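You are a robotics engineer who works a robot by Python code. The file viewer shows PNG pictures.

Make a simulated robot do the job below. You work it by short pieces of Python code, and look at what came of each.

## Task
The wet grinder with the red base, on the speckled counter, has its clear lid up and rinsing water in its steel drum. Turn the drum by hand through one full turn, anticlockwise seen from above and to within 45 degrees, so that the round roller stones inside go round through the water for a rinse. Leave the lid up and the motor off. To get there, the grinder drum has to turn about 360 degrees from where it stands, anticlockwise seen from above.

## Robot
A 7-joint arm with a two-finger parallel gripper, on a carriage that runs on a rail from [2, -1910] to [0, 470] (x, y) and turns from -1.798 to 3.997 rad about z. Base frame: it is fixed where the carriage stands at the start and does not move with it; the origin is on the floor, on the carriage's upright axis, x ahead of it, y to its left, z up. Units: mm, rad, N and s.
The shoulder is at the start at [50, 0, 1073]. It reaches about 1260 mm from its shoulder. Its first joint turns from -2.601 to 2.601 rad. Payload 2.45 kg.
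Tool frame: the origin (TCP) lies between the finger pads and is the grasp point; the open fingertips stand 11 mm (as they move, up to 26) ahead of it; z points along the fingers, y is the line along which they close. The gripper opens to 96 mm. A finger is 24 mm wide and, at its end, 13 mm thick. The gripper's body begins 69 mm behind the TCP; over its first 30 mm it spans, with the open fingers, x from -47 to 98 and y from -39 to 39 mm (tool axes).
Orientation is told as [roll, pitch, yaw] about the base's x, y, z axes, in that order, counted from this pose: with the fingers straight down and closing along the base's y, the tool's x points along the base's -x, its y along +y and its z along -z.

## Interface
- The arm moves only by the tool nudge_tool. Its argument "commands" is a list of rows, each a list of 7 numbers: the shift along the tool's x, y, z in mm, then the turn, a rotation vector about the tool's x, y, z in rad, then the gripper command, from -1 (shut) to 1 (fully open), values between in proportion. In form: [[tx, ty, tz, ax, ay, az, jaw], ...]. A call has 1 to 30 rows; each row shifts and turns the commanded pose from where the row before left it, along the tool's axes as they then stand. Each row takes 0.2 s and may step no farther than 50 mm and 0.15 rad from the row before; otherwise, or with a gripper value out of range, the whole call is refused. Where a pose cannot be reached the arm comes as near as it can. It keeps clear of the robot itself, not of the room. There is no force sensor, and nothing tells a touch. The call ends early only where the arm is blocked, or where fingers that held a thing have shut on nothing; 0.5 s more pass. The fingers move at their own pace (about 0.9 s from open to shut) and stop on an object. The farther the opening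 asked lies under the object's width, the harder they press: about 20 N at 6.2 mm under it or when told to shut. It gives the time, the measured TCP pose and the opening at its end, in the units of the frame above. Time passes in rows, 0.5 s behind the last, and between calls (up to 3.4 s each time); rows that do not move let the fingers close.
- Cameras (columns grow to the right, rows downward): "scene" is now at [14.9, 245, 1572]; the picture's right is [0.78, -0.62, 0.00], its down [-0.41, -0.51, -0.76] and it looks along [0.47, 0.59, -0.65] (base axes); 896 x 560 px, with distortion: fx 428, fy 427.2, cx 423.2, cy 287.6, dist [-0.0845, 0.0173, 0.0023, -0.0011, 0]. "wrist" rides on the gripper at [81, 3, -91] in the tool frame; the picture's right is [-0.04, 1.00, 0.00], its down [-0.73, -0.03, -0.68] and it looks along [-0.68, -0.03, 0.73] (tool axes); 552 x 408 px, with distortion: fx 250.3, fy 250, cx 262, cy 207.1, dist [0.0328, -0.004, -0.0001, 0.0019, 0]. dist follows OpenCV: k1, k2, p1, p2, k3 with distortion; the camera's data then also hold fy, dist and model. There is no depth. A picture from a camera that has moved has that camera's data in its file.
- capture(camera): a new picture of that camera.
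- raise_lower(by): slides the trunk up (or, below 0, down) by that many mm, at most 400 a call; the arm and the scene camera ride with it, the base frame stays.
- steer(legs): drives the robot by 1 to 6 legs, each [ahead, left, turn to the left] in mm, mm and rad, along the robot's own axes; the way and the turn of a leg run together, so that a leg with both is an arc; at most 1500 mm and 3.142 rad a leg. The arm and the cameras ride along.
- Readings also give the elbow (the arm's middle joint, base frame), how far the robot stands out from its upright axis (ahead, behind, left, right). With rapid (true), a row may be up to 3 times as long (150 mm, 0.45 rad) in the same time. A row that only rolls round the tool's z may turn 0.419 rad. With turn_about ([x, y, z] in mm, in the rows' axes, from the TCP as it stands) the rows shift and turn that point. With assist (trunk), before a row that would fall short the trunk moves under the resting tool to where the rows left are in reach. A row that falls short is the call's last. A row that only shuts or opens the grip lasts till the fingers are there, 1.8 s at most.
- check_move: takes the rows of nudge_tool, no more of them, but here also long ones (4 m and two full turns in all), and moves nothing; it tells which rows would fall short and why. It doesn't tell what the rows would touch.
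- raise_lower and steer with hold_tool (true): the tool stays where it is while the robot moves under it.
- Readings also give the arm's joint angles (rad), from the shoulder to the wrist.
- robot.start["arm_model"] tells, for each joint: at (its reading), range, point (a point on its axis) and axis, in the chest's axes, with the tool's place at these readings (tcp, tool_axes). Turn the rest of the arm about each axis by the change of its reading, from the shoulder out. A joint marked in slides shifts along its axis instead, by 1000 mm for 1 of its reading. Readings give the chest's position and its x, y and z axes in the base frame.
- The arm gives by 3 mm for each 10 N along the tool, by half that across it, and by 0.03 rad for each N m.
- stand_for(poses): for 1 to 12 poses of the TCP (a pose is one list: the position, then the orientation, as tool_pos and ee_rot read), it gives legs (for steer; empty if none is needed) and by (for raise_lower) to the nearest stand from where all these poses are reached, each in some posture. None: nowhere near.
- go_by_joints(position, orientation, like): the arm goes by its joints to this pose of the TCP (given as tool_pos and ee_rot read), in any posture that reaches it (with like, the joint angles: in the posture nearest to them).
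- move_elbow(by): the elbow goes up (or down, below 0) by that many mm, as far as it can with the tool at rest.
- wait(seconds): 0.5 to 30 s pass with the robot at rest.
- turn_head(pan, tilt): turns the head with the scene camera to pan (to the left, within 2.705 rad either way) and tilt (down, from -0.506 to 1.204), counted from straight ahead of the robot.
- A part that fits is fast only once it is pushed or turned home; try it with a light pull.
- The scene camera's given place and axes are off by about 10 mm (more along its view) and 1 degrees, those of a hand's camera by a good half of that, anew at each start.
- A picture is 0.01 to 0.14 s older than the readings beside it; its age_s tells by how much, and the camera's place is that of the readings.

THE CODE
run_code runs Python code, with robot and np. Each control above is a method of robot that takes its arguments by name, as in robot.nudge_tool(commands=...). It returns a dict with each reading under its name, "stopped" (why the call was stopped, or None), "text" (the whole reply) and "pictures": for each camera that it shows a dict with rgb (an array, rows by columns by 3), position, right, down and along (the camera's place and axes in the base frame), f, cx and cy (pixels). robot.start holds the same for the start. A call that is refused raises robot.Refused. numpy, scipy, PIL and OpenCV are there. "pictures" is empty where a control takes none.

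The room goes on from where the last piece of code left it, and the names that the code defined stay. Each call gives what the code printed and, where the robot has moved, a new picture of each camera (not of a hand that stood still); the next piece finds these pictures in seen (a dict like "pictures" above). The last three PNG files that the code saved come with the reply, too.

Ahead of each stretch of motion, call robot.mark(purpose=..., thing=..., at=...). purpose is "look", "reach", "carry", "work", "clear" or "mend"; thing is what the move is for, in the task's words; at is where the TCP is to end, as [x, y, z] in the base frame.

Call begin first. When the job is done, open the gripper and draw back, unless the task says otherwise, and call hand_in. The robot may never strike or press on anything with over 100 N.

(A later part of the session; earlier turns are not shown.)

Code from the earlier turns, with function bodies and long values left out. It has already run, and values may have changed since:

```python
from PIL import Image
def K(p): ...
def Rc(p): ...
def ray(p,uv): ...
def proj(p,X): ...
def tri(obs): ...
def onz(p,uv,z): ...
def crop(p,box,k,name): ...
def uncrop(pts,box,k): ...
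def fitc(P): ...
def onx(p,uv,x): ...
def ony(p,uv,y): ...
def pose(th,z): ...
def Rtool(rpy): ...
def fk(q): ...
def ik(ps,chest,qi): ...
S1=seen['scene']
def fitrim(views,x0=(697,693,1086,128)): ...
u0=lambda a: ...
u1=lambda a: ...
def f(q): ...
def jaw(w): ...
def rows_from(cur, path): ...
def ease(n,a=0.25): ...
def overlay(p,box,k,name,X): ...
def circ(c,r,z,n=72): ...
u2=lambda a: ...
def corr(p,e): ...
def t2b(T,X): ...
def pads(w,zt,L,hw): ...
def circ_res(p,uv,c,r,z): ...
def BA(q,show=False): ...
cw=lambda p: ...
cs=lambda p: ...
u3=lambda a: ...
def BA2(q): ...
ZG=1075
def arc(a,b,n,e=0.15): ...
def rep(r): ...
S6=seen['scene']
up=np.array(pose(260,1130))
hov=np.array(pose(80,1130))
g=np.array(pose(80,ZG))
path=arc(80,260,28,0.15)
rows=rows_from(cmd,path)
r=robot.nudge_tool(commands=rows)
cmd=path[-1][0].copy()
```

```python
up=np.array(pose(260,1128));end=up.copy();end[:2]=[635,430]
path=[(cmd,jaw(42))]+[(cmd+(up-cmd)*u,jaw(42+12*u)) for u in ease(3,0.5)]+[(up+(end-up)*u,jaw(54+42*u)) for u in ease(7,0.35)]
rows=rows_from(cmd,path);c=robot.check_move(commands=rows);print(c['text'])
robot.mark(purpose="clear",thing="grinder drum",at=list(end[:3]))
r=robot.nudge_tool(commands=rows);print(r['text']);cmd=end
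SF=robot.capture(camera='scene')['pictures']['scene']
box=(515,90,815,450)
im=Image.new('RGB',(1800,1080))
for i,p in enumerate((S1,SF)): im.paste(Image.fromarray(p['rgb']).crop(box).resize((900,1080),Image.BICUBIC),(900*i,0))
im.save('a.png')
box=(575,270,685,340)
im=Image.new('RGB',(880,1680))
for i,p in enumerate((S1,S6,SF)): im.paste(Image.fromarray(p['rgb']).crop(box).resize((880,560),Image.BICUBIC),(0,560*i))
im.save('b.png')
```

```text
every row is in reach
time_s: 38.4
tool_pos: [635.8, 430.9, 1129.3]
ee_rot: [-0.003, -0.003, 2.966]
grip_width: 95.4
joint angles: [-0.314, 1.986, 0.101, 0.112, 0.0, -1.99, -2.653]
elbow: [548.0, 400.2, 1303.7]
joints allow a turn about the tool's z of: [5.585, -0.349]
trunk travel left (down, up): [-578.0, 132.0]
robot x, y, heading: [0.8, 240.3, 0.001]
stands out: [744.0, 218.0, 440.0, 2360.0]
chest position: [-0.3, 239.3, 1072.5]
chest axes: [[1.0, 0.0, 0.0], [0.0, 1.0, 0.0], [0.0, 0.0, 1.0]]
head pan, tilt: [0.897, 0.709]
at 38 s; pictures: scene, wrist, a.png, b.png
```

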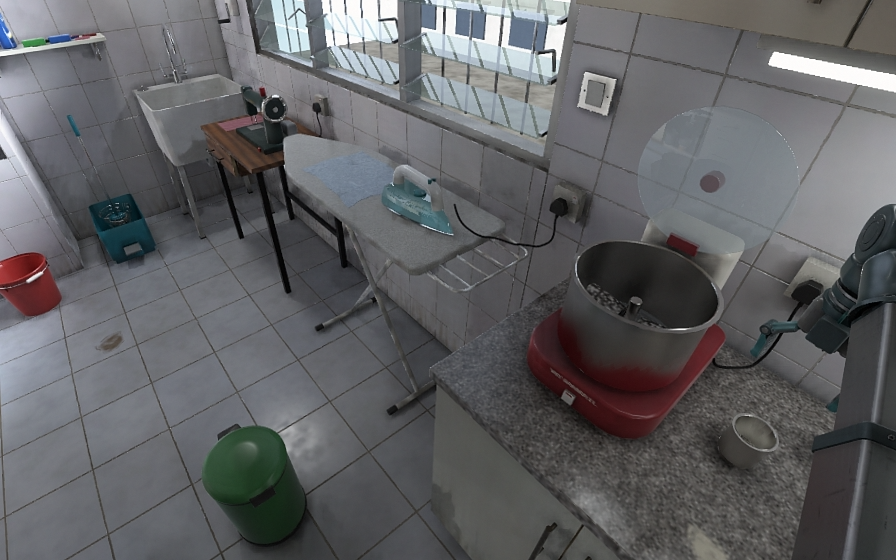

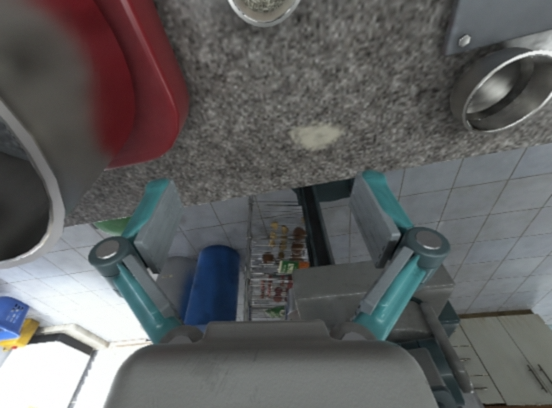

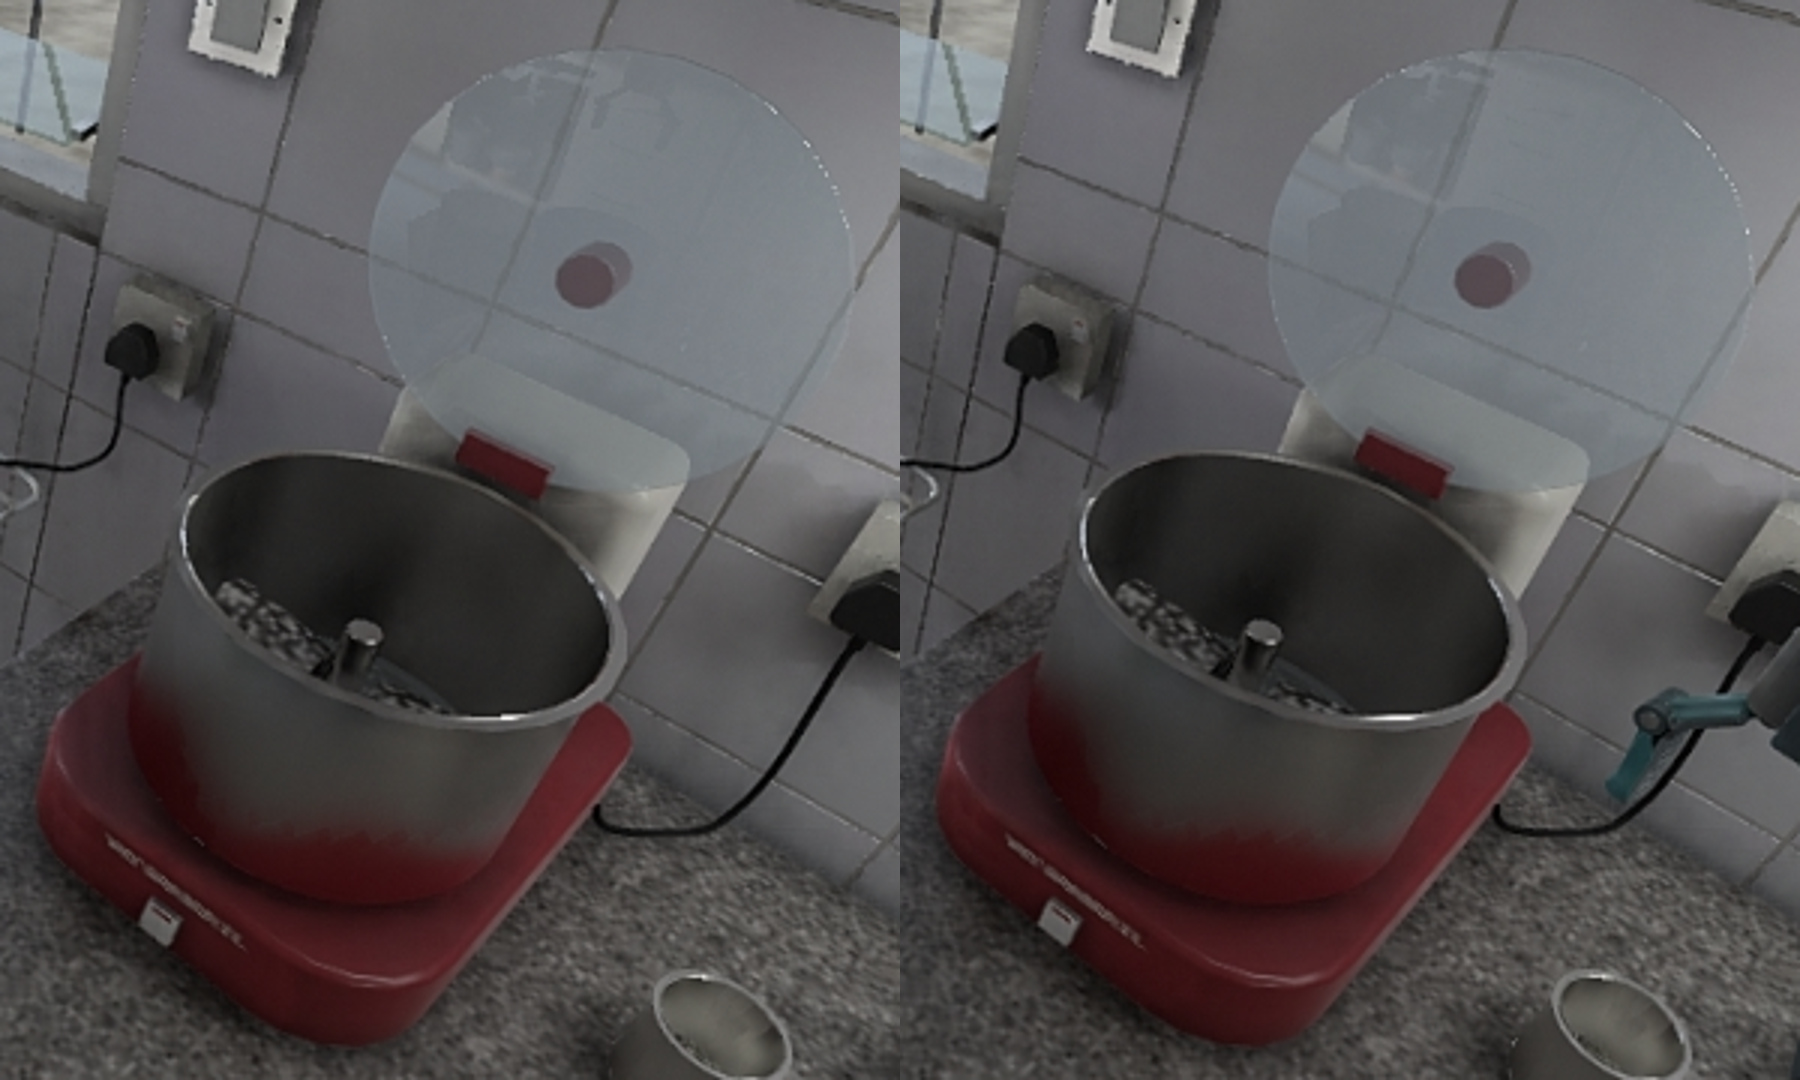

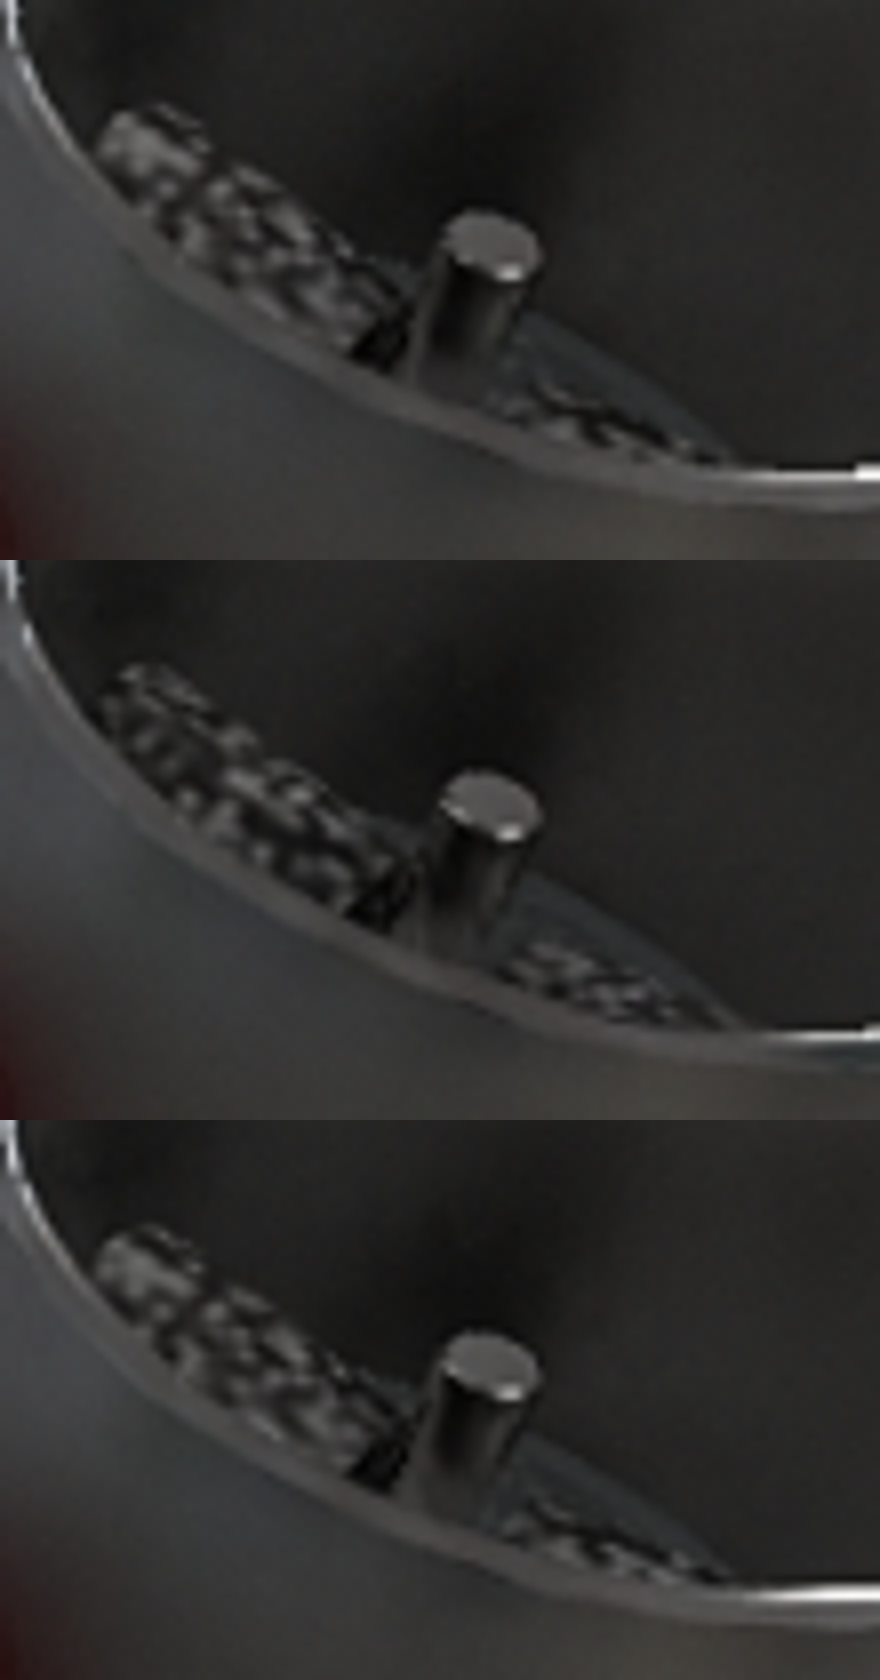

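Request:
hand_in()

```text
Handed in.
```

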